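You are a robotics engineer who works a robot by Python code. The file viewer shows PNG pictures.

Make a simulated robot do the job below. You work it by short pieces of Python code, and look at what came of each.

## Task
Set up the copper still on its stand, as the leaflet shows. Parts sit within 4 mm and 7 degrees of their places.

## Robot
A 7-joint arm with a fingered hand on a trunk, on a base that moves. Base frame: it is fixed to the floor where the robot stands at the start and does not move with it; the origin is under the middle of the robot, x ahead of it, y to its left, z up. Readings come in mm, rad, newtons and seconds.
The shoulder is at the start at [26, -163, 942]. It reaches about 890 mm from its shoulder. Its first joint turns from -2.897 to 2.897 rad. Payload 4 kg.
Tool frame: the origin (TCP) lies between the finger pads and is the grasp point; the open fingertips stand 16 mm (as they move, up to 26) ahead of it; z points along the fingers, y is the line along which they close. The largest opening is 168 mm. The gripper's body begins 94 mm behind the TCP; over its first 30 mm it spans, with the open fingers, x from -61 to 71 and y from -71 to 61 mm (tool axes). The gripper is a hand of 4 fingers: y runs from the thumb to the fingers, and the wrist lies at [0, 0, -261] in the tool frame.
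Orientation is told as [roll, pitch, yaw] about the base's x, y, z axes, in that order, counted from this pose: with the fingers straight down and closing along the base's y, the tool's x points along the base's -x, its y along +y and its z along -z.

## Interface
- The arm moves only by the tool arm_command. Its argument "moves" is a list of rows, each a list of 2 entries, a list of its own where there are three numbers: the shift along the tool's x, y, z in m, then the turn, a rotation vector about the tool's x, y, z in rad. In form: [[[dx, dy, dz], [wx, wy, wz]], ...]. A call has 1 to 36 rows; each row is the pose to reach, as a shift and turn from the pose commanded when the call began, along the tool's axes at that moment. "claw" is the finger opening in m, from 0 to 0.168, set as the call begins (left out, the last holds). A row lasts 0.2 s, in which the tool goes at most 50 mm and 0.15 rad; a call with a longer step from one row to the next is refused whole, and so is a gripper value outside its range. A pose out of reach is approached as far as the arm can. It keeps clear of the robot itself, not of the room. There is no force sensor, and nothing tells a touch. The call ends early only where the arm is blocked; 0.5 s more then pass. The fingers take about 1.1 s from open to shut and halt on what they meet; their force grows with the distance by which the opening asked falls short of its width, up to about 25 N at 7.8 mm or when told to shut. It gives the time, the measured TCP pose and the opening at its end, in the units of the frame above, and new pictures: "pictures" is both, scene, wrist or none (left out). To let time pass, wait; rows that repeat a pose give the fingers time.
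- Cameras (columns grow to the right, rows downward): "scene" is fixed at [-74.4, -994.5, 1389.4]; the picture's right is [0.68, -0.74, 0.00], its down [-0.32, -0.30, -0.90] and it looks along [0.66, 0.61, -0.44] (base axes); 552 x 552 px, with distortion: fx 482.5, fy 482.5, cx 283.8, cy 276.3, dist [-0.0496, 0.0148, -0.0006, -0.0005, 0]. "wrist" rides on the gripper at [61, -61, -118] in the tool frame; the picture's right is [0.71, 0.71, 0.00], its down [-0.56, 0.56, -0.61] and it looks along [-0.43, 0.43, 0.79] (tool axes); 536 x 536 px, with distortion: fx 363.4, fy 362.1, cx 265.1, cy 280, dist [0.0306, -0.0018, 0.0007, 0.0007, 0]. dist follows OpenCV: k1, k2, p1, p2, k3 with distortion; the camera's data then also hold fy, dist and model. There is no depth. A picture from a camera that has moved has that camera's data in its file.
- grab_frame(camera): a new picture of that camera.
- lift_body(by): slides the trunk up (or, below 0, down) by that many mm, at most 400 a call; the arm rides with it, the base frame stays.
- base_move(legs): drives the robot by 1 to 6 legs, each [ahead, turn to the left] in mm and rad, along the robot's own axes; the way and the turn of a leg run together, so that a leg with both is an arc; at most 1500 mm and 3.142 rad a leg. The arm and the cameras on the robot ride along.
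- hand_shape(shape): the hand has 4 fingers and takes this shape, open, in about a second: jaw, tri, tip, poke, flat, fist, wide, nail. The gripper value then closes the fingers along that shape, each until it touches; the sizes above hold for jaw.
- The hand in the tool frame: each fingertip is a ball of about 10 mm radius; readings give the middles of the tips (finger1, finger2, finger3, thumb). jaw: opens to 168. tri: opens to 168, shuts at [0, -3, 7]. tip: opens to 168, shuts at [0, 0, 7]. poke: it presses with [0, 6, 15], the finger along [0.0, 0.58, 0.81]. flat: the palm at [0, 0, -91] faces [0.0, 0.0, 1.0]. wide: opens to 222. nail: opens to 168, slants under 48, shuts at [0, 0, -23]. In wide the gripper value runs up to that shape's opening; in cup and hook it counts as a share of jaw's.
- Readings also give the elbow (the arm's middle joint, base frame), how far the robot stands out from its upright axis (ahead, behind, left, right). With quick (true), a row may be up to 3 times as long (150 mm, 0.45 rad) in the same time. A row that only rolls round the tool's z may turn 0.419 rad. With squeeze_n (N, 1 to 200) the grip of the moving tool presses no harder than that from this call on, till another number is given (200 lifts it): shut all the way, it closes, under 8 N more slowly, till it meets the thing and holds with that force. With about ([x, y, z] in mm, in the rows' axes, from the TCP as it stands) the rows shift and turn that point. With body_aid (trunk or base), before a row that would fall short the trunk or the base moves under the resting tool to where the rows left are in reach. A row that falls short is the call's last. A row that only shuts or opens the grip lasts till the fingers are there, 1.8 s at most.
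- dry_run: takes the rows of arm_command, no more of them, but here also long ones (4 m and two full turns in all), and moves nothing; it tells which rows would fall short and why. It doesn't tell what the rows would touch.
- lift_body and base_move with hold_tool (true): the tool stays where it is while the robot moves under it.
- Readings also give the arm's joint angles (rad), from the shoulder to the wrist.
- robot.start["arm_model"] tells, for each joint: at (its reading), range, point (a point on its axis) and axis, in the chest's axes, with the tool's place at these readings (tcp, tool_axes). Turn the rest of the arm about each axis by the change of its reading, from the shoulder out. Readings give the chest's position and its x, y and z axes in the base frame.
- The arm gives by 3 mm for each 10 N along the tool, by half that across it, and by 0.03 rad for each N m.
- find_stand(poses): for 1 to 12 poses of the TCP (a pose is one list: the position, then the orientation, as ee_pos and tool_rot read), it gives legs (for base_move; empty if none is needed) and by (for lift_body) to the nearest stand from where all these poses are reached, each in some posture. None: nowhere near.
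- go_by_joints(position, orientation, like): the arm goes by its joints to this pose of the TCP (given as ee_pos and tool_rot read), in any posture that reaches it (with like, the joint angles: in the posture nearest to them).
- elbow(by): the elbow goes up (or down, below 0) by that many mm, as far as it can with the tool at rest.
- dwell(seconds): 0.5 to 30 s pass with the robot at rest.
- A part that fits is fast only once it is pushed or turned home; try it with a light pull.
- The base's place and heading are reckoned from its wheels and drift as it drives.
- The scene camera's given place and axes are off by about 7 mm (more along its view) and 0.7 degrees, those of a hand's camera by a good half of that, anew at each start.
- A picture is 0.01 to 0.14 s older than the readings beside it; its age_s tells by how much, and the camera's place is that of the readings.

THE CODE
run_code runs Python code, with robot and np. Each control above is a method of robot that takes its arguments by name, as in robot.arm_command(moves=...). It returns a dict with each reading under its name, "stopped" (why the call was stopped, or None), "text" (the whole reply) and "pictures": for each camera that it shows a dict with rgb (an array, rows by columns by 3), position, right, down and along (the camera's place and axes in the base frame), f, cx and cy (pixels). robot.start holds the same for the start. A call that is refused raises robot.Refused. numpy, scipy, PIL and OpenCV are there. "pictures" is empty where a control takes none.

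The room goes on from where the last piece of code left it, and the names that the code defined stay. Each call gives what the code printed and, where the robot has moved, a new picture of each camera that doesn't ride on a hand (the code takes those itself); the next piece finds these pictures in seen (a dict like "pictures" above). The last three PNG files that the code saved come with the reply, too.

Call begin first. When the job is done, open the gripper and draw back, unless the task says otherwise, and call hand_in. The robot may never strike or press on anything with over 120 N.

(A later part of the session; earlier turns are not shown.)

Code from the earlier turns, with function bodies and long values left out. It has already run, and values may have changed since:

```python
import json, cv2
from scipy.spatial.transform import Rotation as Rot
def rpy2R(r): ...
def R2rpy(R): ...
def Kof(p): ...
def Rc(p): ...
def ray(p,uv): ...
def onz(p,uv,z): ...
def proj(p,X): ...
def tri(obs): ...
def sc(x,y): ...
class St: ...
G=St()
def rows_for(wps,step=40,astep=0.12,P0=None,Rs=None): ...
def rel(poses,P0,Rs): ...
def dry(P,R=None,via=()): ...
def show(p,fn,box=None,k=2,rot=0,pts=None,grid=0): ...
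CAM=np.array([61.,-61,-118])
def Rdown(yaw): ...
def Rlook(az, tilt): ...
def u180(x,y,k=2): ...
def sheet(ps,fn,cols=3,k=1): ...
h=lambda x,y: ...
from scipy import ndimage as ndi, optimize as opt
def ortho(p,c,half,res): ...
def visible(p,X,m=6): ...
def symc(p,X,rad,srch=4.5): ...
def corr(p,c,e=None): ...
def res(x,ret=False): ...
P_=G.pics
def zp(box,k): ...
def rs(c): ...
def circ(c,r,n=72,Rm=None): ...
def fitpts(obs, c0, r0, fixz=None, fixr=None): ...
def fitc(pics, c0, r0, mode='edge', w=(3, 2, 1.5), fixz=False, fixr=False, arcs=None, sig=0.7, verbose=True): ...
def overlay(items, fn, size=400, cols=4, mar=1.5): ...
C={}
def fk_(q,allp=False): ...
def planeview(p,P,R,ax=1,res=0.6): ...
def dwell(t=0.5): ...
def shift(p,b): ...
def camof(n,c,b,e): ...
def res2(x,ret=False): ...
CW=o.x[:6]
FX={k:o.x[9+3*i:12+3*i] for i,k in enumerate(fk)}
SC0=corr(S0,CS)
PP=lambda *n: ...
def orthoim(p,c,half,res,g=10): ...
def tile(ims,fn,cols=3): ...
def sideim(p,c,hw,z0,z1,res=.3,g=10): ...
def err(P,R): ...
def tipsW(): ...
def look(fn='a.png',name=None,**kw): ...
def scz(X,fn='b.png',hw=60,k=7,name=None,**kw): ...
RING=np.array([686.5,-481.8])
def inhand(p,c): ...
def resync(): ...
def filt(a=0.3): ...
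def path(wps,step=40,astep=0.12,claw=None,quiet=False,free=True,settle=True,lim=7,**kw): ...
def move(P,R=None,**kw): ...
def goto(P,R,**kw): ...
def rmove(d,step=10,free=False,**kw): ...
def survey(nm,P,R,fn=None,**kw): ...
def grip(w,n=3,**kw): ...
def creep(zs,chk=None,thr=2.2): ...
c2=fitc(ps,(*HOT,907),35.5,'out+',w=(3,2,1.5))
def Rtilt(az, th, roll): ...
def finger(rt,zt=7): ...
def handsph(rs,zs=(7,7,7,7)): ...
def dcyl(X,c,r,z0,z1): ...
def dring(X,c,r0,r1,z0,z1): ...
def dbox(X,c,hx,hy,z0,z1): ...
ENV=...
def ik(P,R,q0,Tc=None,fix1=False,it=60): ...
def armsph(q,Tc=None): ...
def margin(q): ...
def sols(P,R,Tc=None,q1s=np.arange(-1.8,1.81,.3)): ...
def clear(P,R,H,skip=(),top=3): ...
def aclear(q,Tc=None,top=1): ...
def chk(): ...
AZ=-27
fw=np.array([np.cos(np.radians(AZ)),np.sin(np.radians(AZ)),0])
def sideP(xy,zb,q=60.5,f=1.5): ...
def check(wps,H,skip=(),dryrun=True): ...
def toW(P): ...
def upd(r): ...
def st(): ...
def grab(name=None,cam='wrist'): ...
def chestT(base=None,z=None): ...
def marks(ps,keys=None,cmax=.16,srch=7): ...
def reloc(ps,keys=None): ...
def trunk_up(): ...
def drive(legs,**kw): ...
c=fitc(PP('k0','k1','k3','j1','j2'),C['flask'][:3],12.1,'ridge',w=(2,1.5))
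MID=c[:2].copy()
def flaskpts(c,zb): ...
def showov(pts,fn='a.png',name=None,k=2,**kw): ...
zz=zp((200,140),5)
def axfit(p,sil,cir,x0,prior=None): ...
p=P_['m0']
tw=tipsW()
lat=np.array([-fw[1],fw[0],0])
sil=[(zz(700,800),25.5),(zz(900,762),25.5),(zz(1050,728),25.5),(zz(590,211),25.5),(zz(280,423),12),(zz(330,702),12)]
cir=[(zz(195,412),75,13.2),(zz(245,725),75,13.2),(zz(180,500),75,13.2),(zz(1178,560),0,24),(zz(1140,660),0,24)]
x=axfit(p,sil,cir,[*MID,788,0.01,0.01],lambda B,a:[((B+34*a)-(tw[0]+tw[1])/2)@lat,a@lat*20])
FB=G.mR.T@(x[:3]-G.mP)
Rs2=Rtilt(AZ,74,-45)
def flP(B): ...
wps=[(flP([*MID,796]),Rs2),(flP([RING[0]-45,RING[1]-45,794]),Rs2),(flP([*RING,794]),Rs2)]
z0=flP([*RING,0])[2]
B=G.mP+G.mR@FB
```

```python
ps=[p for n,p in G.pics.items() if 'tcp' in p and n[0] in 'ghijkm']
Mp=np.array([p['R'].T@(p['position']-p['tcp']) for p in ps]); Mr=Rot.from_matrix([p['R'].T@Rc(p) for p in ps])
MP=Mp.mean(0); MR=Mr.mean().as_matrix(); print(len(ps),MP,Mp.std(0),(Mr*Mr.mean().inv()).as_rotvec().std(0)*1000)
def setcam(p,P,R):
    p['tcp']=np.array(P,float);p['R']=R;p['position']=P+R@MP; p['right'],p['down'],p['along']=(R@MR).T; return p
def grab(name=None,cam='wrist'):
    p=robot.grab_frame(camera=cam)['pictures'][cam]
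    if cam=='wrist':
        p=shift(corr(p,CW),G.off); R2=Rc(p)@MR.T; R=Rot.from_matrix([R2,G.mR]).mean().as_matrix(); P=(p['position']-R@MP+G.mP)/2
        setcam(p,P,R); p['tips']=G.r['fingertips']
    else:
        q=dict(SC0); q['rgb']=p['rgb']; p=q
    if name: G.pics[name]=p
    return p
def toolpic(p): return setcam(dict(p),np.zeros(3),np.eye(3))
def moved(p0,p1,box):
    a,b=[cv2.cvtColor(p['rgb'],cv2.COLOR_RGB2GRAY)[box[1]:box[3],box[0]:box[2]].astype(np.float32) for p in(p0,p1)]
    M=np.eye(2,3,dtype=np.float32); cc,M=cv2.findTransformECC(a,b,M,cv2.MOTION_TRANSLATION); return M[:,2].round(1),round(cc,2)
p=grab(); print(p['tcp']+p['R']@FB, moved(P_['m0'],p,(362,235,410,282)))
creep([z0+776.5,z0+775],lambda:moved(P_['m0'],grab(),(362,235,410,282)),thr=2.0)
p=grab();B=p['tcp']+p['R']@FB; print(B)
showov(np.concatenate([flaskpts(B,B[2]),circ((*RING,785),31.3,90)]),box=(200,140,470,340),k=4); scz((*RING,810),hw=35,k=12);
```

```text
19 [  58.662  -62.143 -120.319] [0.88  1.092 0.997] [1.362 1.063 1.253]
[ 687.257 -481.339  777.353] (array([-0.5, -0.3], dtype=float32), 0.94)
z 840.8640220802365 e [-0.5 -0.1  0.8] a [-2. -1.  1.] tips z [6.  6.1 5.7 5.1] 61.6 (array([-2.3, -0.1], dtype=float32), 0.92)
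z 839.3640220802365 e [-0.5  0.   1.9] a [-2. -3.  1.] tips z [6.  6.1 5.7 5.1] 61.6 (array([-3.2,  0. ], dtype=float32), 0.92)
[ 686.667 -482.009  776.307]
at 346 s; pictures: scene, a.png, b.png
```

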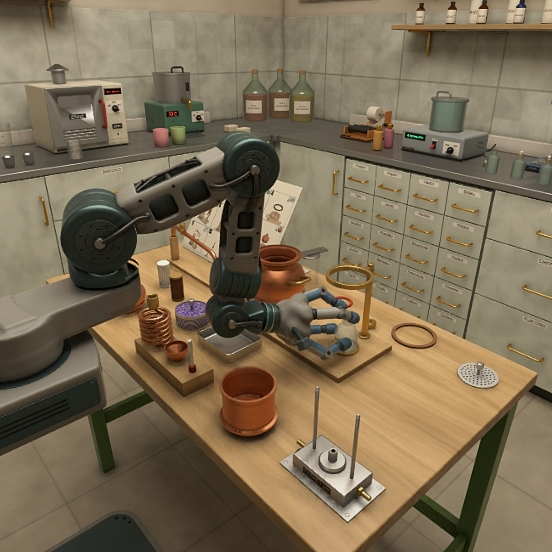

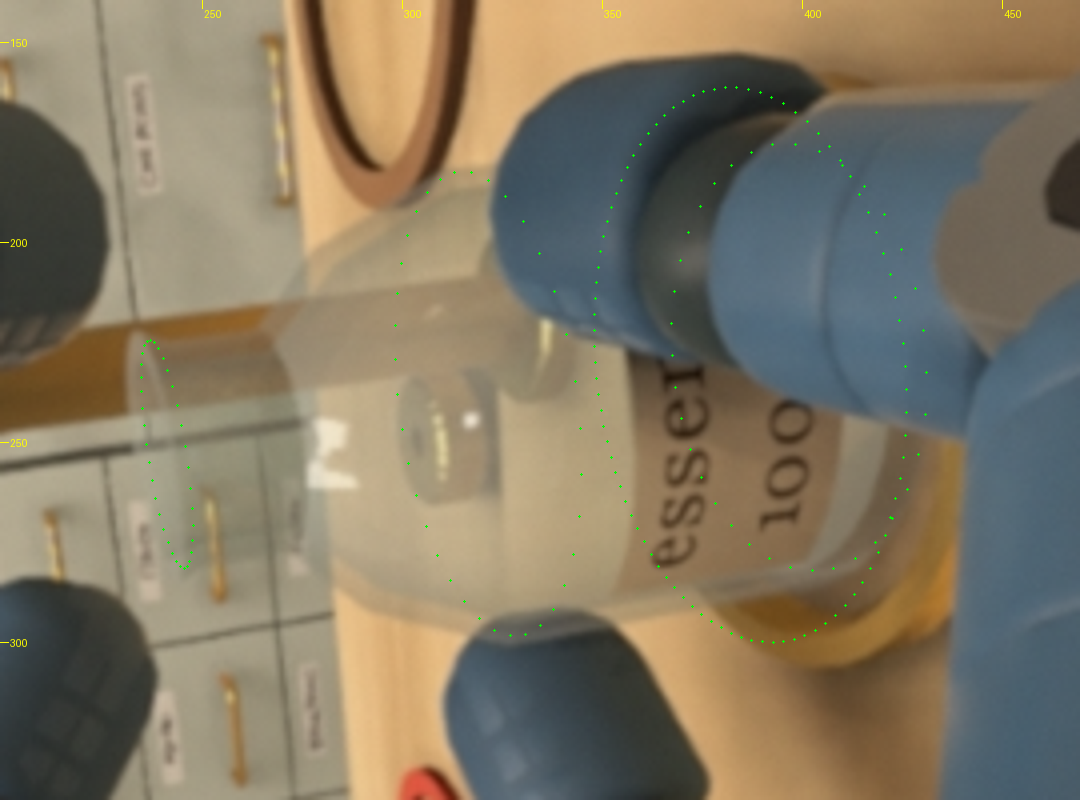

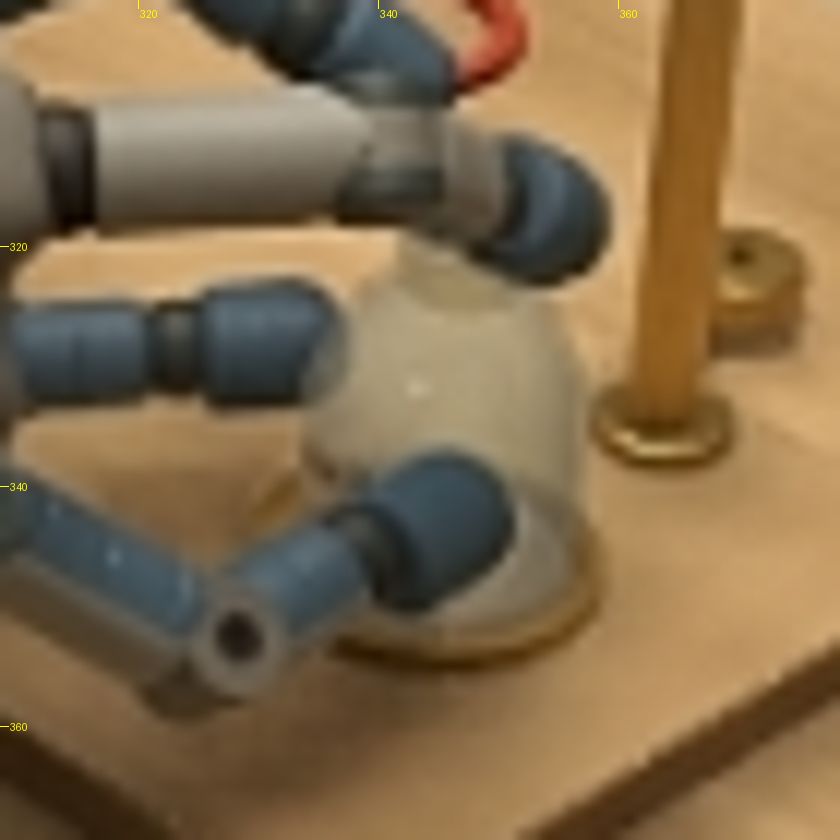

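```python
rmove((0,0,1.5),quiet=True)
grip(76,3); grip(94,3)
P0=G.P.copy()
wps=[(P0-30*fw+[0,0,5],None),(P0-70*fw+[0,0,18],None),(P0-110*fw+[0,0,70],None)]
check(wps,handsph([57]*4))
path(wps,step=12)
showov(np.concatenate([flaskpts(RING,779.5),circ((*RING,785),31.3,90)])); scz((*RING,810),hw=35,k=12);
```

```text
gap 75.5 [[47.7, 0.0, 6.4], [-0.4, 48.8, 6.6], [-47.1, 0.6, 6.8], [-0.6, -47.9, 7.2]] tcp [678.1, -477.8, 841.3]
gap 94.0 [[56.0, 0.2, 6.8], [-0.4, 56.5, 6.7], [-56.1, -0.8, 7.1], [0.0, -56.3, 7.4]] tcp [678.2, -477.8, 841.4]
[ 651. -463.  846.] [(4.3, 'thermo', 'wrist'), (14.7, 'board', 'f1')]
[ 615. -445.  859.] [(0.8, 'thermo', 'wrist'), (19.9, 'board', 'f1')]
[ 580. -427.  911.] [(12.2, 'thermo', 'wrist'), (28.8, 'col', 'cam')]
every row is in reach

t 354.6 pos [ 579.3 -427.1  909.8] rot [-1.187 -0.747  0.834] gap 94.2 q [-0.74  1.22  0.92  2.58  0.94 -1.69 -1.45] base [52.7, -265.4, -0.092] up 0.0
at 355 s; pictures: scene, a.png, b.png
```

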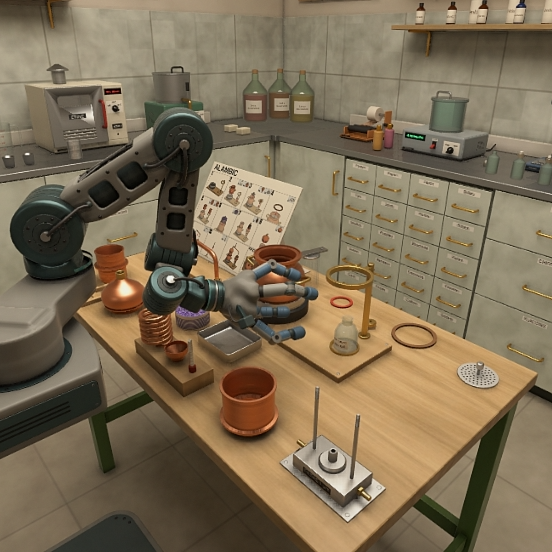

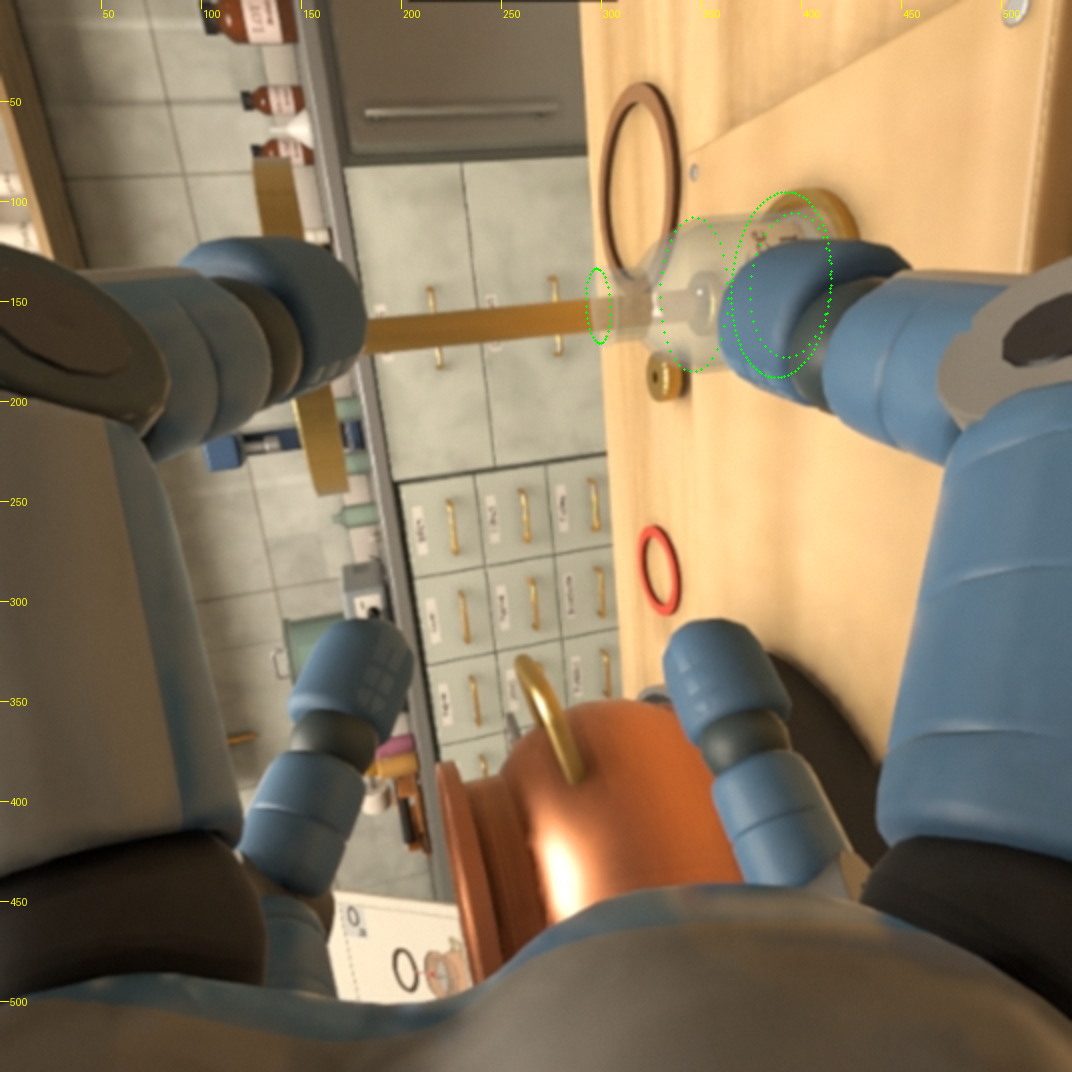

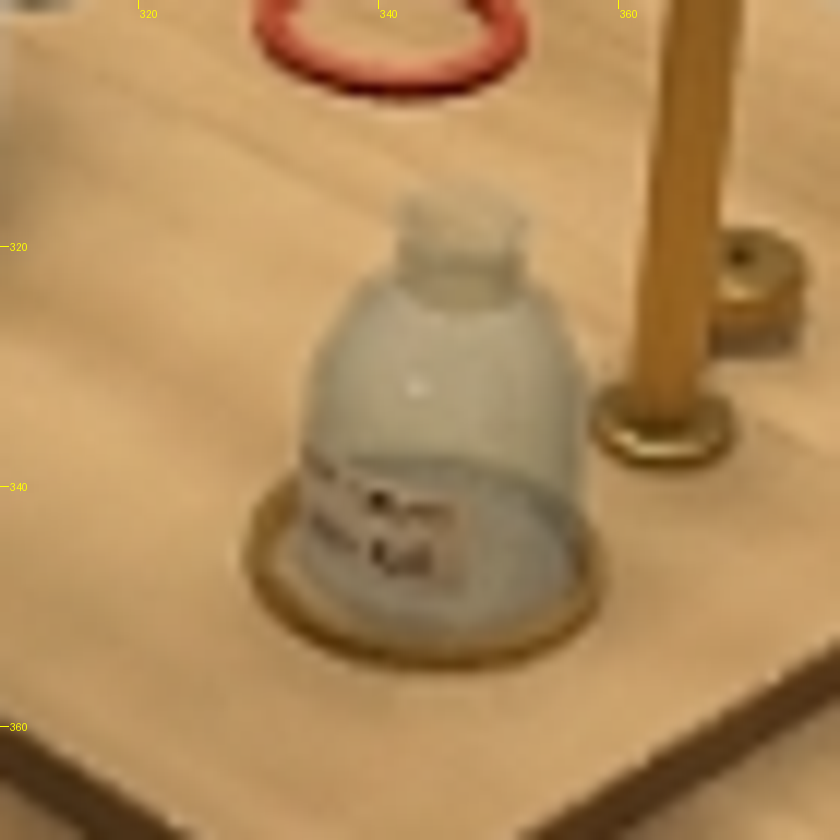

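```python
def check(wps,H,skip=(),dryrun=True,verbose=True):
    Pa,Ra=G.P,G.R; worst=1e9; ok=True
    for P,R in wps:
        R=Ra if R is None else R
        ps=rows_for([(P,R)],10,.1,Pa,Ra); m=min(clear(a,b,H,skip,2) for a,b in ps); worst=min(worst,m[0][0]); Pa,Ra=ps[-1]
        if verbose: print(np.round(P),m)
    if dryrun:
        ps=rows_for(wps,400,1.0); t=robot.dry_run(moves=rel(ps,G.P,G.R))['text'].split('fingertips')[0]; ok=t.startswith('every')
        if verbose or not ok: print(t.strip())
    return worst if ok else -999
def curH():
    t=np.array(G.r['fingertips']); return handsph(np.hypot(t[:,0],t[:,1]),t[:,2])
def safe(wps,H=None,m=10,skip=(),**kw):
    w=check(wps,H or curH(),skip,verbose=False)
    if w<m: check(wps,H or curH(),skip,dryrun=False); raise RuntimeError('clearance %s'%w)
    return path(wps,**kw)
ENV['flask']=lambda X:np.minimum(dcyl(X,RING,26,779,828),dcyl(X,RING,14,779,855))
safe([((575,-430,1060),None),((620,-470,1070),Rdown(-50))],step=30)
grip(168)
ps=[survey('n0',(700,-490,1040),Rdown(-50)),survey('n1',(700,-470,1040),Rdown(0)),survey('n2',(690,-500,1040),Rdown(-140)),survey('n3',(600,-490,1000),Rdown(-50))]
marks(ps)
c=fitc(ps,(*RING,853.5),12.1,'ridge',w=(4,3,2,1.5)); C['flask']=c
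c2=fitc(ps,(*RING,785.5),31.3,'ridge',w=(2,1.5)); c3=fitc(ps[:3],(*RING,955.5),45.8,'ridge',w=(3,3))
overlay([(p,[c,c2]) for p in ps],'a.png',mar=1.3)
```

```text
would fall short: row 1, 2, 3 (row 1: joint 4, 5 at its end (1 is at the shoulder); short by 102.0 mm and 0.0 rad; another posture of the arm reaches the last pose; with body_aid the robot looks for a place from which the rows are in reach)
[ 575 -430 1060] [(48.8, 'uring', 'f3'), (55.9, 'col', 'f0')]
[ 620 -470 1070] [(91.1, 'uring', 'f1'), (136.1, 'pot', 'f1')]
Traceback (most recent call last):
  File "code58", line 19, in <module>
    safe([((575,-430,1060),None),((620,-470,1070),Rdown(-50))],step=30)
    ~~~~^^^^^^^^^^^^^^^^^^^^^^^^^^^^^^^^^^^^^^^^^^^^^^^^^^^^^^^^^^^^^^^
  File "code58", line 16, in safe
    if w<m: check(wps,H or curH(),skip,dryrun=False); raise RuntimeError('clearance %s'%w)
                                                      ^^^^^^^^^^^^^^^^^^^^^^^^^^^^^^^^^^^^
RuntimeError: clearance -999
at 355 s; pictures: scene
```

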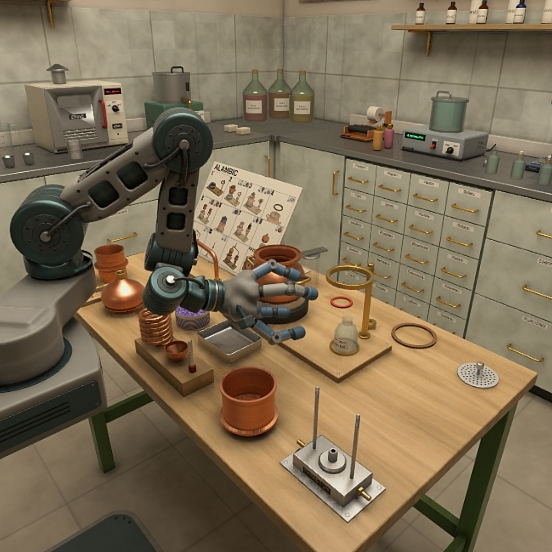

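```python
opts=[[((575,-440,930),Rtilt(AZ,45,-45)),((575,-460,1000),Rtilt(AZ,15,-45)),((620,-470,1060),Rdown(-50))],
[((580,-490,940),Rtilt(AZ,55,-45)),((580,-500,1000),Rtilt(AZ,20,-45)),((620,-470,1060),Rdown(-50))],
[((590,-540,930),Rtilt(AZ,70,-45)),((600,-560,1000),Rtilt(AZ,40,-45)),((620,-470,1060),Rdown(-50))]]
for w in opts: print(check(w,curH()))
```

```text
[ 575 -440  930] [(28.2, 'uring', 'f2'), (76.0, 'col', 'f0')]
[ 575 -460 1000] [(23.8, 'uring', 'f2'), (95.6, 'col', 'f0')]
[ 620 -470 1060] [(42.7, 'uring', 'f2'), (105.0, 'arm_', 'f2')]
would fall short: row 1, 2, 3, 4 (row 1: joint 4, 5 at its end (1 is at the shoulder); short by 21.0 mm and 0.419 rad; another posture of the arm reaches the last pose; with body_aid the robot looks for a place from which the rows are in reach)
-999
[ 580 -490  940] [(8.5, 'uring', 'f2'), (77.4, 'col', 'f0')]
[ 580 -500 1000] [(11.4, 'uring', 'f2'), (89.5, 'col', 'f0')]
[ 620 -470 1060] [(44.6, 'uring', 'f2'), (97.8, 'arm_', 'f2')]
would fall short: row 1, 2, 3, 4 (row 1: joint 4, 5 at its end (1 is at the shoulder); short by 51.0 mm and 0.244 rad; another posture of the arm reaches the last pose; with body_aid the robot looks for a place from which the rows are in reach)
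-999
[ 590 -540  930] [(3.6, 'uring', 'f2'), (65.1, 'col', 'body')]
[ 600 -560 1000] [(13.1, 'uring', 'f2'), (73.5, 'rod1', 'cam')]
[ 620 -470 1060] [(32.2, 'uring', 'f1'), (102.9, 'arm_', 'f2')]
would fall short: row 1, 2, 3, 4 (row 1: joint 4, 5 at its end (1 is at the shoulder); short by 10.0 mm and 0.017 rad; another posture of the arm reaches the last pose; with body_aid the robot looks for a place from which the rows are in reach)
-999
at 355 s; pictures: scene
```

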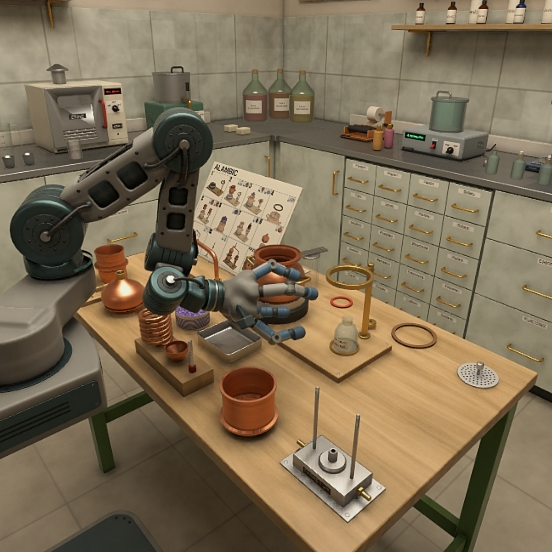

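```python
drive([[-120,0]],hold_tool=True)
print(aclear(G.r['joint angles'],top=2))
w=[((565,-425,1060),None),((600,-470,1070),Rdown(-50))]
print(check(w,curH()))
```

```text
None
t 358.4 pos [ 579.  -425.9  909.6] rot [-1.187 -0.747  0.834] gap 94.2 q [-0.44  0.58  0.9   2.37  0.98 -1.3  -1.33] base [-73.0, -253.6, -0.091] up 4.0
[(63.9, 'thermo', 'fore2'), (65.6, 'coil', 'fore2')]
[ 565 -425 1060] [(49.9, 'uring', 'f3'), (54.7, 'col', 'f0')]
[ 600 -470 1070] [(96.5, 'uring', 'f1'), (143.2, 'arm_', 'f2')]
would fall short: row 3 (row 3: the arm can't take that pose from this posture; short by 7.0 mm and 0.14 rad; another posture of the arm reaches the last pose; with body_aid the robot looks for a place from which the rows are in reach)
-999
at 358 s; pictures: scene
```

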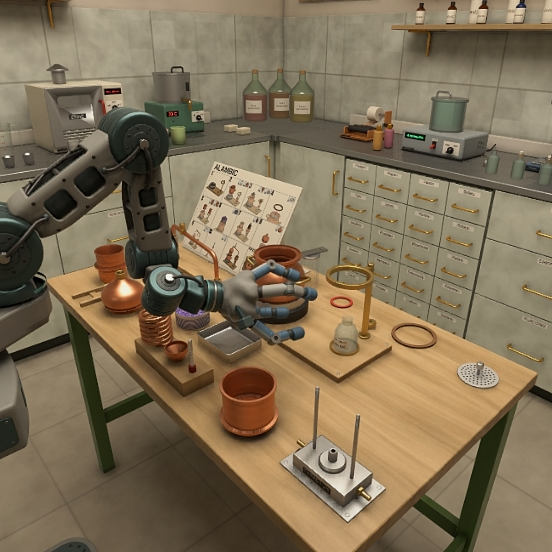

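```python
safe([((565,-425,1030),None)],step=30)
for w in ([((570,-450,1030),Rdown(-50))],[((570,-450,1030),Rdown(-72))],[((560,-450,1030),Rtilt(-25,30,-45)),((560,-450,1030),Rdown(-60))],[((540,-400,1030),Rdown(-72))]):
    v=check(w,curH()); print(v)
    if v>10: break
else: raise RuntimeError
path(w); grip(168)
ps=[survey('n0',(620,-490,1010),Rdown(-50)),survey('n1',(620,-540,1010),Rdown(0)),survey('n2',(610,-420,1030),Rdown(-100))]; st()
reloc(ps)
c=fitc(ps,(*RING,853.5),12.1,'ridge',w=(4,3,2,1.5)); C['flask']=c
c2=fitc(ps,(*RING,785.5),31.3,'ridge',w=(2,1.5)); c3=fitc(ps[:3],(*RING,955.5),45.8,'ridge',w=(3,3))
overlay([(p,[c,c2]) for p in ps],'a.png',mar=1.3)
```

```text
t 360.6 pos [ 564.7 -426.5 1029. ] rot [-1.184 -0.745  0.827] gap 94.3 q [-0.41  0.86  0.18  2.58 -0.1  -0.91 -2.45] base [-73.0, -253.6, -0.091] up 4.0
[ 570 -450 1030] [(63.3, 'uring', 'f2'), (131.1, 'arm_', 'f2')]
every row is in reach
63.3
t 364.6 pos [ 569.3 -449.1 1030.1] rot [-0.001  0.001 -0.868] gap 94.3 q [-0.22  0.61  0.61  1.1  -0.01  1.43 -1.17] base [-73.0, -253.6, -0.091] up 4.0
gap 167.7 [[94.4, -0.1, 6.9], [-0.4, 93.9, 6.8], [-93.4, -0.3, 6.6], [-0.3, -92.8, 6.9]] tcp [569.6, -449.0, 1030.0]
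t 373.9 pos [ 610.4 -420.2 1030.9] rot [ 0.001 -0.004 -1.746] gap 167.7 q [ 0.05  0.16  0.66  1.02  0.03  1.46 -0.14] base [-73.0, -253.6, -0.091] up 4.0
s3 [1.7 0.3] 0.03 | nut2 [1.3 0.6] 0.01 | 
s3 [0.2 0.5] 0.03 | s4 [0.2 0.6] 0.04 | 
s3 [1.6 0.3] 0.04 | s4 [1.6 0.1] 0.11 | nut2 [1.7 0.8] 0.01 | 
reloc [-1.127 -0.446 -0.   ] res 0.4599690562787771
circle [ 688.142 -482.856  854.528   12.083] n [39, 90, 90] mad 0.29
circle [ 686.146 -481.893  785.494   31.203] n [90, 86, 82] mad 0.26
circle [ 687.006 -481.692  956.131   45.12 ] n [90, 90, 90] mad 0.67
at 374 s; pictures: scene, a.png
```

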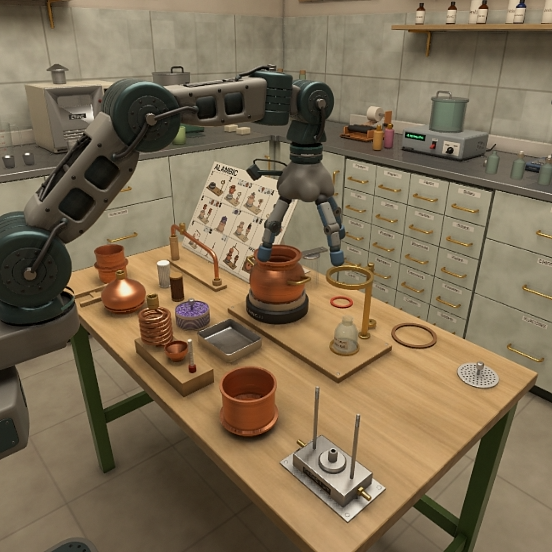

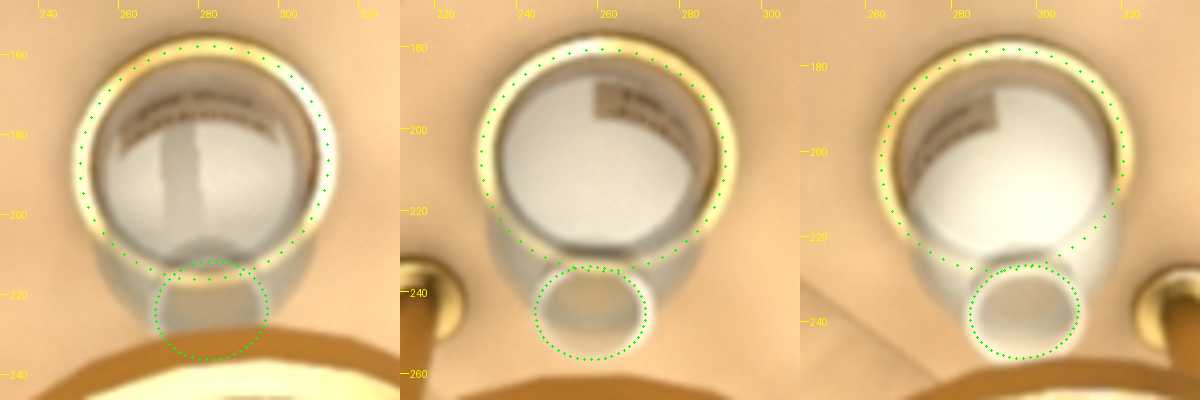

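```python
FU=np.array([395.6,-269.7])
safe([((500,-380,1030),Rdown(-50)),((380,-290,980),Rdown(-50))])
ps=[survey('o0',(380,-290,960),Rdown(-50)),survey('o1',(390,-310,960),Rdown(20)),survey('o2',(410,-280,960),Rdown(-140))]
marks(ps)
c=fitc(ps,(*FU,826.3),23,'ridge',w=(3,2,1.5)); C['funnel']=c
overlay([(p,[c]) for p in ps],'a.png',mar=1.6,size=500)
R=Rlook(-30,35); P=np.array([250,-195,935.])-R@CAM; print(P,check([((380,-290,1000),Rdown(-70)),(P+[0,0,80],R),(P,R)],curH()))
```

```text
t 377.2 pos [ 380.4 -288.9  979. ] rot [ 0.003  0.001 -0.873] gap 167.7 q [-0.09  0.14 -0.25  2.4  -0.    0.99 -0.83] base [-73.0, -253.6, -0.091] up 4.0



circle [ 395.523 -269.002  826.735   23.312] n [90, 89, 90] mad 0.24
[ 380 -290 1000] [(45.4, 'coil', 'f0'), (90.9, 'thermo', 'f2')]
[ 370. -264.  968.] [(6.3, 'coil', 'f0'), (97.1, 'thermo', 'f3')]
[ 370. -264.  888.] [(-2.2, 'coil', 'f0'), (37.8, 'block', 'f0')]
every row is in reach
[ 369.813 -264.174  887.821] -2.2
at 387 s; pictures: scene, a.png
```

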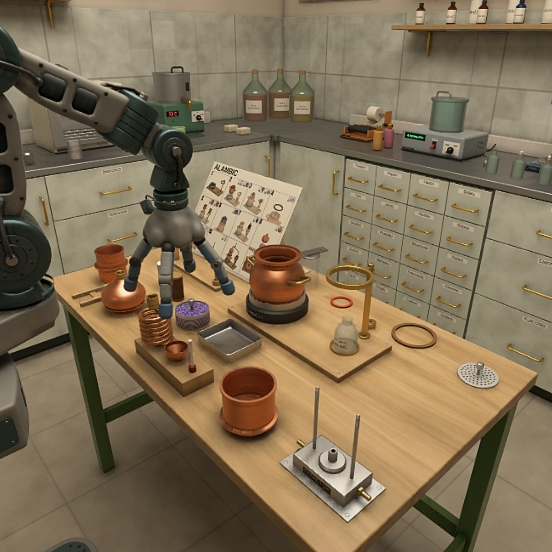

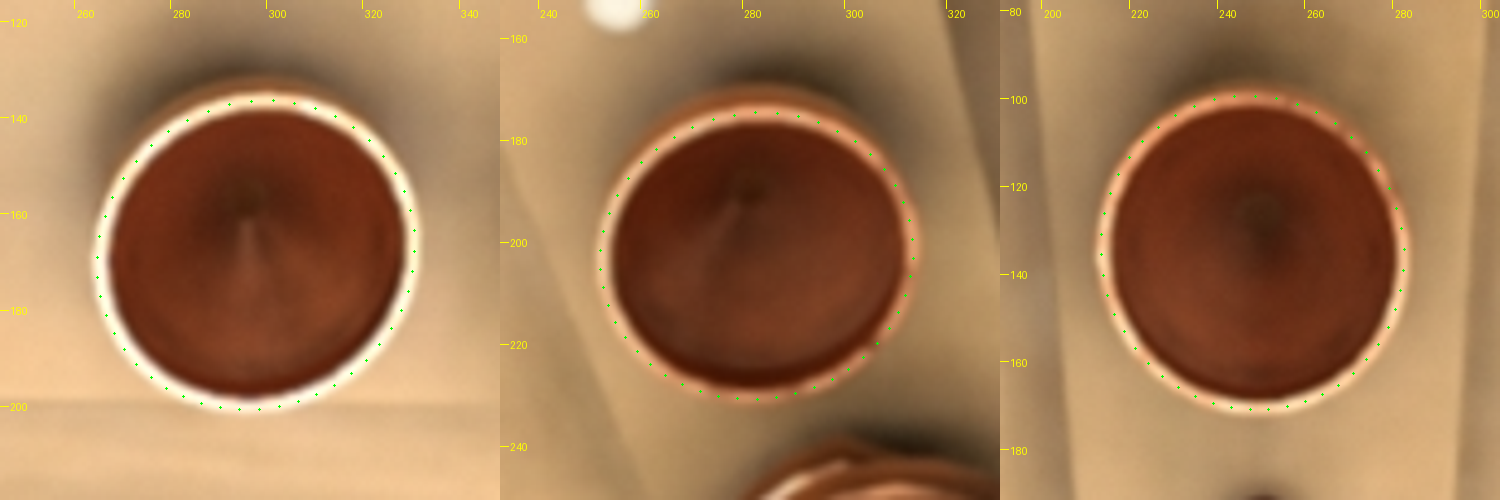

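```python
FU=c[:2].copy()
CO=FX['coil'][:2]
tile([sideim(p,CO,50,780,930,.25) for p in (SC0,P_['c4'],P_['c5'],P_['o1'])],'a.png',cols=4)
tile([sideim(p,FU,40,770,860,.18) for p in (SC0,P_['c3'],P_['f9'],P_['f6'])],'b.png',cols=4)
ENV['coil']=lambda X:np.minimum(dcyl(X,CO,34,796,884),dcyl(X,CO,13,796,909))
ENV['thermo']=lambda X:np.minimum(dcyl(X,(390.2,-327.3),4.5,796,871),dcyl(X,(390.2,-327.3),7,796,812))
Ht=handsph([124,38,124,38],[-13,7,-13,7])
for th in (0,20,25,30,35,40,45):
    row=[]
    for az in range(-180,180,15):
        b=max((clear(np.array([*FU,823.5])-7*Rtilt(az,th,ro)[:,2],Rtilt(az,th,ro),Ht,skip=['funnel'],top=1)[0][0],ro) for ro in(0,180))
        if b[0]>0: row.append((az,)+b)
    print(th,row)
FLC=C['flask'][:2]
Hh=handsph([124,33,124,33],[-13,7,-13,7])
for th in (25,30,35,40,45,50):
    for ro in (0,180):
        R=Rtilt(-30,th,ro); print(th,ro,[clear(np.array([*FLC,z])-7*R[:,2],R,Hh,skip=['flask'],top=1)[0] for z in(912,895,885,874)])
```

```text
0 [(-150, 2.4, 180), (-135, 11.8, 180), (-60, 7.3, 180), (-45, 6.5, 180), (30, 2.4, 180), (45, 11.8, 180), (120, 7.3, 180), (135, 6.5, 180)]
20 [(30, 7.0, 180), (45, 16.0, 180), (120, 11.8, 180), (135, 11.0, 180)]
25 [(30, 3.5, 180), (45, 15.6, 180), (60, 3.7, 180), (105, 0.7, 180), (120, 14.2, 180), (135, 7.4, 180)]
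30 [(30, 0.9, 180), (45, 5.0, 180), (60, 3.8, 180), (105, 3.8, 180), (120, 3.8, 180), (135, 3.8, 180)]
35 []
40 [(30, 0.2, 180)]
45 []
25 0 [(-3.3, 'uring', 'f1'), (2.3, 'uring', 'f1'), (0.8, 'uring', 'f1'), (-0.3, 'uring', 'f1')]
25 180 [(-3.3, 'uring', 'f3'), (2.3, 'uring', 'f3'), (0.8, 'uring', 'f3'), (-0.3, 'uring', 'f3')]
30 0 [(-2.0, 'uring', 'f1'), (4.3, 'uring', 'f1'), (3.9, 'uring', 'f1'), (2.0, 'uring', 'palm')]
30 180 [(-2.0, 'uring', 'f3'), (4.3, 'uring', 'f3'), (3.9, 'uring', 'f3'), (2.0, 'uring', 'palm')]
35 0 [(-0.5, 'uring', 'f1'), (7.1, 'uring', 'f1'), (7.3, 'uring', 'f1'), (2.0, 'uring', 'palm')]
35 180 [(-0.5, 'uring', 'f3'), (7.1, 'uring', 'f3'), (7.3, 'uring', 'f3'), (2.0, 'uring', 'palm')]
40 0 [(1.4, 'uring', 'f1'), (9.7, 'uring', 'f1'), (10.9, 'uring', 'f1'), (6.4, 'uring', 'palm')]
40 180 [(1.4, 'uring', 'f3'), (9.7, 'uring', 'f3'), (10.9, 'uring', 'f3'), (6.4, 'uring', 'palm')]
45 0 [(3.4, 'uring', 'f1'), (12.8, 'uring', 'f1'), (14.1, 'uring', 'palm'), (4.1, 'uring', 'palm')]
45 180 [(3.4, 'uring', 'f3'), (12.8, 'uring', 'f3'), (14.1, 'uring', 'palm'), (4.1, 'uring', 'palm')]
50 0 [(5.6, 'uring', 'f1'), (16.3, 'uring', 'f1'), (12.4, 'board', 'f0'), (1.4, 'board', 'f0')]
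50 180 [(5.6, 'uring', 'f3'), (16.3, 'uring', 'f3'), (12.4, 'board', 'f2'), (1.4, 'board', 'f2')]
at 387 s; pictures: a.png, b.png
```

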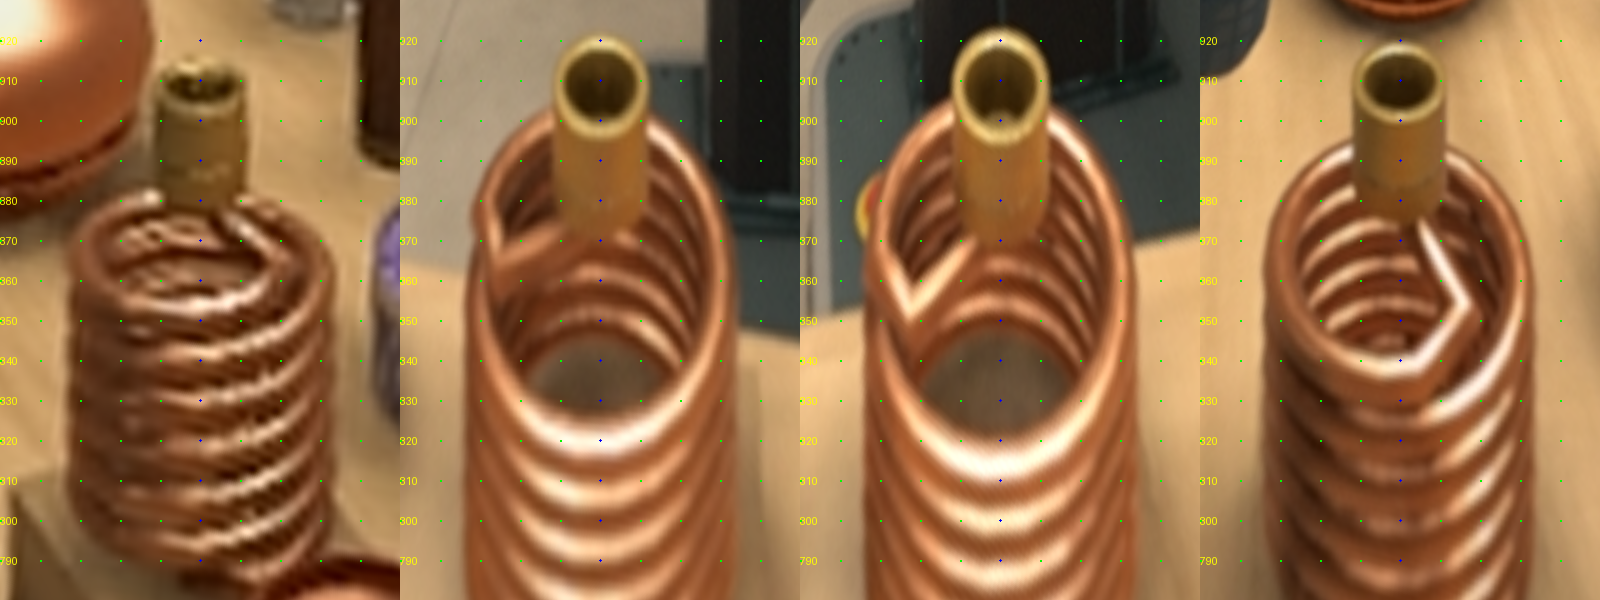

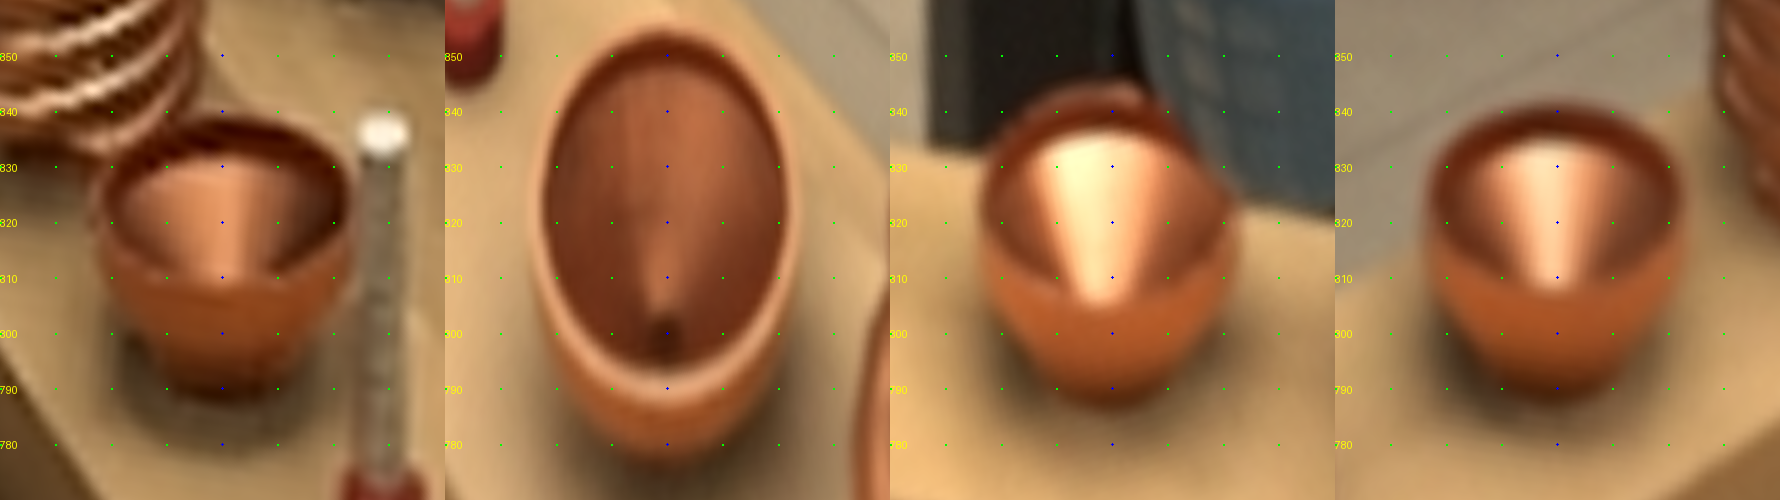

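```python
ENV['coil']=lambda X:np.minimum(dcyl(X,CO,34,796,874),dcyl(X,CO,13,796,909))
Ht=handsph([124,40,124,40],[-13,7,-13,7])
for th in (28,30,32):
  for az in (35,38,41,44,47,50):
    R=Rtilt(az,th,180); print(th,az,clear(np.array([*FU,824])-7*R[:,2],R,Ht,skip=['funnel'],top=3))
def fpose(az,zt,beta,back=0,L=55,th0=30,ro=180):
    f=np.array([np.cos(np.radians(az)),np.sin(np.radians(az)),0]); b=np.radians(beta); R=Rtilt(az,th0+beta,ro)
    return np.array([*FLC,zt])-back*f+L*(-np.sin(b)*f+[0,0,np.cos(b)])-7*R[:,2],R
for az in (-35,-20,15,30):
    print(az,[clear(*fpose(az,*a),Hh,top=1)[0] for a in[(862,22,70),(862,22,35),(860,22,0),(850,16),(842,9),(834,4),(827,0)]])
```

```text
28 35 [(6.6, 'thermo', 'f1'), (12.3, 'coil', 'f3'), (17.0, 'block', 'f1')]
28 38 [(8.8, 'thermo', 'f1'), (14.2, 'coil', 'f3'), (15.3, 'table', 'f2')]
28 41 [(11.1, 'thermo', 'f1'), (12.6, 'table', 'f2'), (16.2, 'coil', 'f3')]
28 44 [(10.3, 'table', 'f2'), (13.7, 'thermo', 'f1'), (17.0, 'block', 'f1')]
28 47 [(8.8, 'table', 'f2'), (16.0, 'thermo', 'f1'), (17.0, 'block', 'f1')]
28 50 [(8.4, 'table', 'f2'), (17.0, 'block', 'f1'), (18.4, 'thermo', 'f1')]
30 35 [(5.4, 'thermo', 'f1'), (12.3, 'coil', 'f3'), (14.8, 'table', 'f2')]
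30 38 [(7.4, 'thermo', 'f1'), (11.6, 'table', 'f2'), (14.2, 'coil', 'f3')]
30 41 [(8.6, 'table', 'f2'), (9.8, 'thermo', 'f1'), (16.2, 'coil', 'f3')]
30 44 [(6.2, 'table', 'f2'), (12.2, 'thermo', 'f1'), (17.0, 'block', 'f1')]
30 47 [(4.6, 'table', 'f2'), (14.4, 'thermo', 'f1'), (17.0, 'block', 'f1')]
30 50 [(4.3, 'table', 'f2'), (16.8, 'thermo', 'f1'), (17.0, 'block', 'f1')]
32 35 [(4.3, 'thermo', 'f1'), (11.5, 'table', 'f2'), (12.3, 'coil', 'f3')]
32 38 [(6.3, 'thermo', 'f1'), (8.1, 'table', 'f2'), (14.2, 'coil', 'f3')]
32 41 [(4.8, 'table', 'f2'), (8.5, 'thermo', 'f1'), (16.2, 'coil', 'f3')]
32 44 [(2.1, 'table', 'f2'), (10.8, 'thermo', 'f1'), (17.0, 'block', 'f1')]
32 47 [(0.4, 'table', 'f2'), (13.0, 'thermo', 'f1'), (17.0, 'block', 'f1')]
32 50 [(0.3, 'table', 'f2'), (15.4, 'thermo', 'f1'), (17.0, 'block', 'f1')]
-35 [(44.9, 'tray', 'f2'), (24.8, 'uring', 'f1'), (13.1, 'uring', 'f1'), (15.4, 'uring', 'f1'), (14.1, 'uring', 'f1'), (8.8, 'uring', 'f1'), (3.9, 'uring', 'f1')]
-20 [(45.0, 'uring', 'f3'), (24.7, 'uring', 'f3'), (12.9, 'uring', 'f3'), (15.3, 'uring', 'f3'), (13.9, 'uring', 'f3'), (8.5, 'uring', 'f3'), (3.3, 'post', 'f0')]
15 [(45.2, 'uring', 'f3'), (24.7, 'uring', 'f3'), (12.7, 'uring', 'f3'), (15.0, 'uring', 'f3'), (13.4, 'uring', 'f3'), (8.1, 'uring', 'f3'), (3.2, 'uring', 'f3')]
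30 [(45.4, 'uring', 'f3'), (24.8, 'uring', 'f3'), (12.8, 'uring', 'f3'), (15.0, 'uring', 'f3'), (13.5, 'uring', 'f3'), (8.1, 'uring', 'f3'), (3.2, 'uring', 'f3')]
at 387 s; pictures: none, as the robot has not moved
```

```python
Rfu=Rtilt(42,30,180); Pfu=np.array([*FU,823.5])-7*Rfu[:,2]
move((400,-290,1030),None)
upd(robot.hand_shape(shape='tip')); grip(62,4)
w=[(Pfu+[0,0,190],Rdown(-140)),(Pfu+[0,0,170],Rfu),(Pfu+[0,0,50],Rfu),(Pfu,Rfu)]
print(check(w,curH(),skip=['funnel']))
safe(w[:3],skip=['funnel'],step=25)
p=showov(circ((*FU,826.7),23.3)); c=fitc([p],(*FU,826.7),23.3,'ridge',fixz=True); scz((*FU,850),hw=70,k=6);
```

```text
t 388.3 pos [ 399.6 -289.7 1029.5] rot [-0.001 -0.002 -2.443] gap 167.7 q [-0.31  0.49 -0.21  2.16 -0.    1.18  0.6 ] base [-73.0, -253.6, -0.091] up 4.0
gap 60.9 [[125.2, -0.6, -13.6], [0.2, 40.3, 5.6], [-123.6, 0.3, -12.6], [0.2, -40.3, 7.2]] tcp [401.0, -289.0, 1029.5]
[ 393. -271. 1020.] [(104.2, 'coil', 'f3'), (135.8, 'thermo', 'f1')]
[ 393. -271. 1000.] [(86.4, 'coil', 'f3'), (100.1, 'thermo', 'f2')]
[ 393. -271.  880.] [(16.7, 'coil', 'f3'), (24.6, 'thermo', 'f1')]
[ 393. -271.  830.] [(7.0, 'table', 'f2'), (11.2, 'thermo', 'f1')]
every row is in reach
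7.0
t 395.0 pos [ 392.5 -273.1  881. ] rot [ 0.001  0.526 -2.411] gap 60.9 q [-0.49  1.41  0.21  2.55 -0.57  0.4   0.06] base [-73.0, -253.6, -0.091] up 4.0
circle [ 394.778 -271.828  826.7     23.157] n [85] mad 0.02
at 395 s; pictures: scene, a.png, b.png
```

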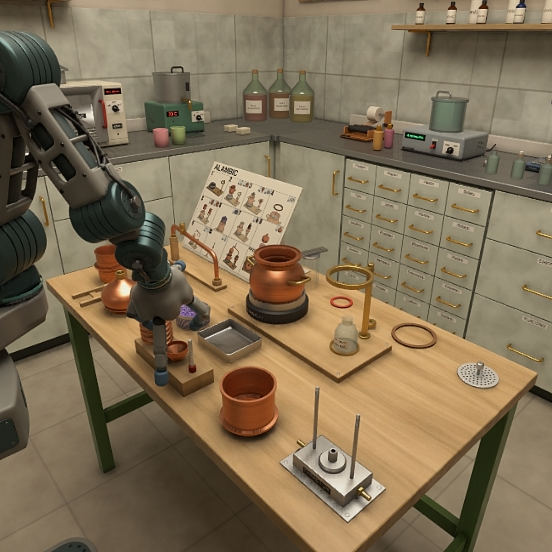

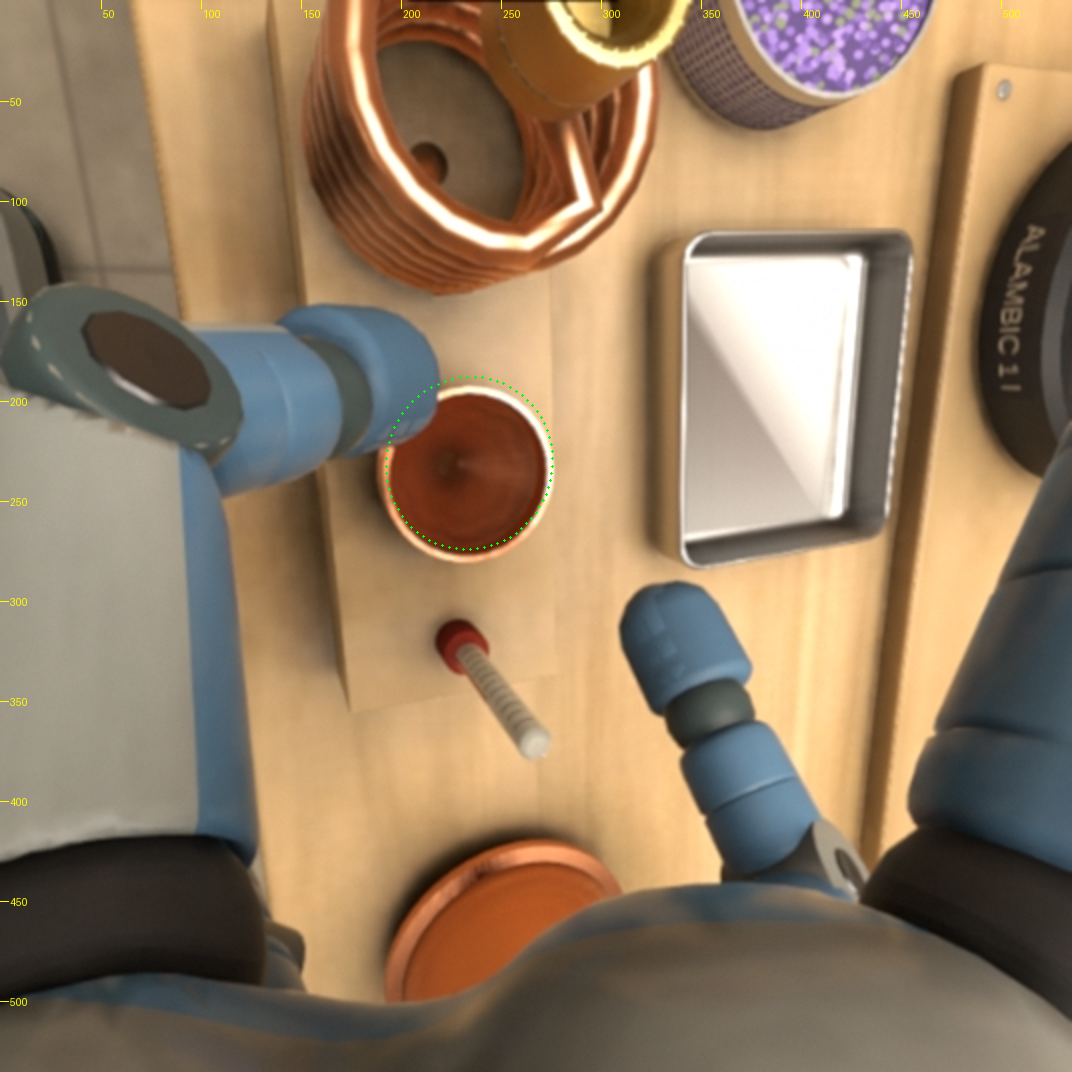

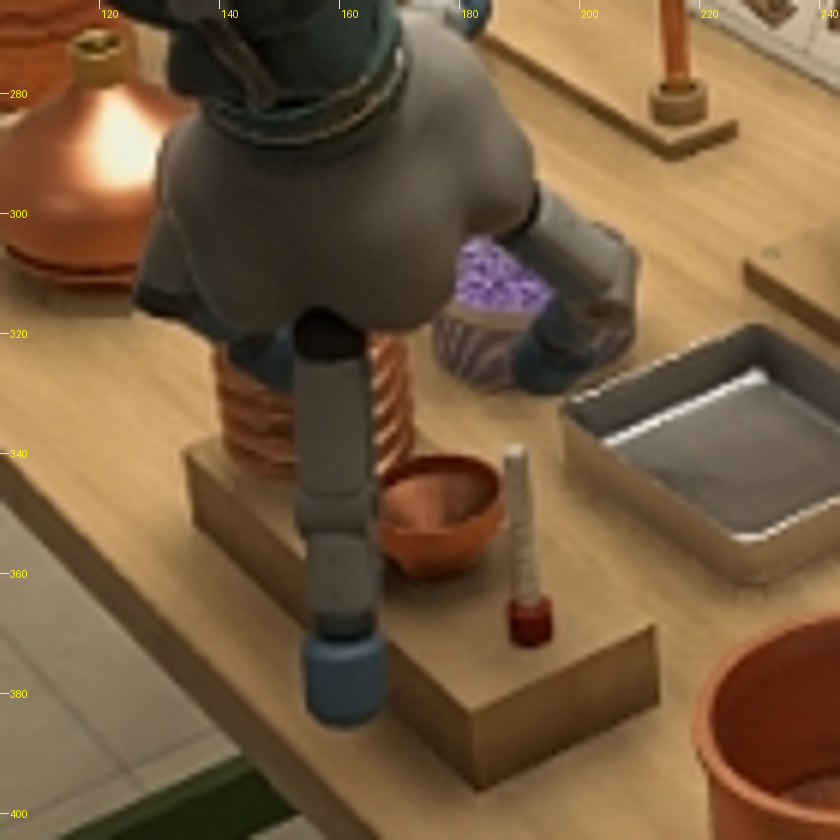

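```python
marks([p],['s1','thermo'],cmax=.5)
def fun_meas(z=826.7,guess=None,fixr=False):
    p=grab(); c=fitc([p],(*(FU if guess is None else guess),z),23.3,'ridge',w=(6,3,2),fixz=not fixr,fixr=fixr,verbose=False); d=c[:3]-p['tcp']; print('seen',c.round(1),'from tcp',d.round(1),'tcp-cmd',(p['tcp']-G.P).round(1)); return p,c
p,c=fun_meas()
Pfu=np.array([*c[:2],823.5])-7*Rfu[:,2]
move(Pfu+[0,0,20],Rfu,step=10); p,c=fun_meas(guess=c[:2]); p,c1=fun_meas(guess=c[:2],fixr=True)
showov(circ(c[:3],23.3));
```

```text
seen [ 394.8 -271.8  826.7   23.2] from tcp [  2.    1.8 -55. ] tcp-cmd [-0.1 -1.8  1.7]
t 396.7 pos [ 391.2 -274.5  850.1] rot [ 0.001  0.526 -2.411] gap 60.9 q [-0.63  1.56  0.38  2.46 -0.56  0.35  0.01] base [-73.0, -253.6, -0.091] up 8.0
seen [ 393.6 -270.7  826.7   23. ] from tcp [  1.9   4.  -23.2] tcp-cmd [-0.2 -0.4  0.2]
seen [ 394.1 -271.1  824.9   23.3] from tcp [  2.4   3.6 -25. ] tcp-cmd [-0.2 -0.4  0.2]
at 397 s; pictures: scene, a.png
```

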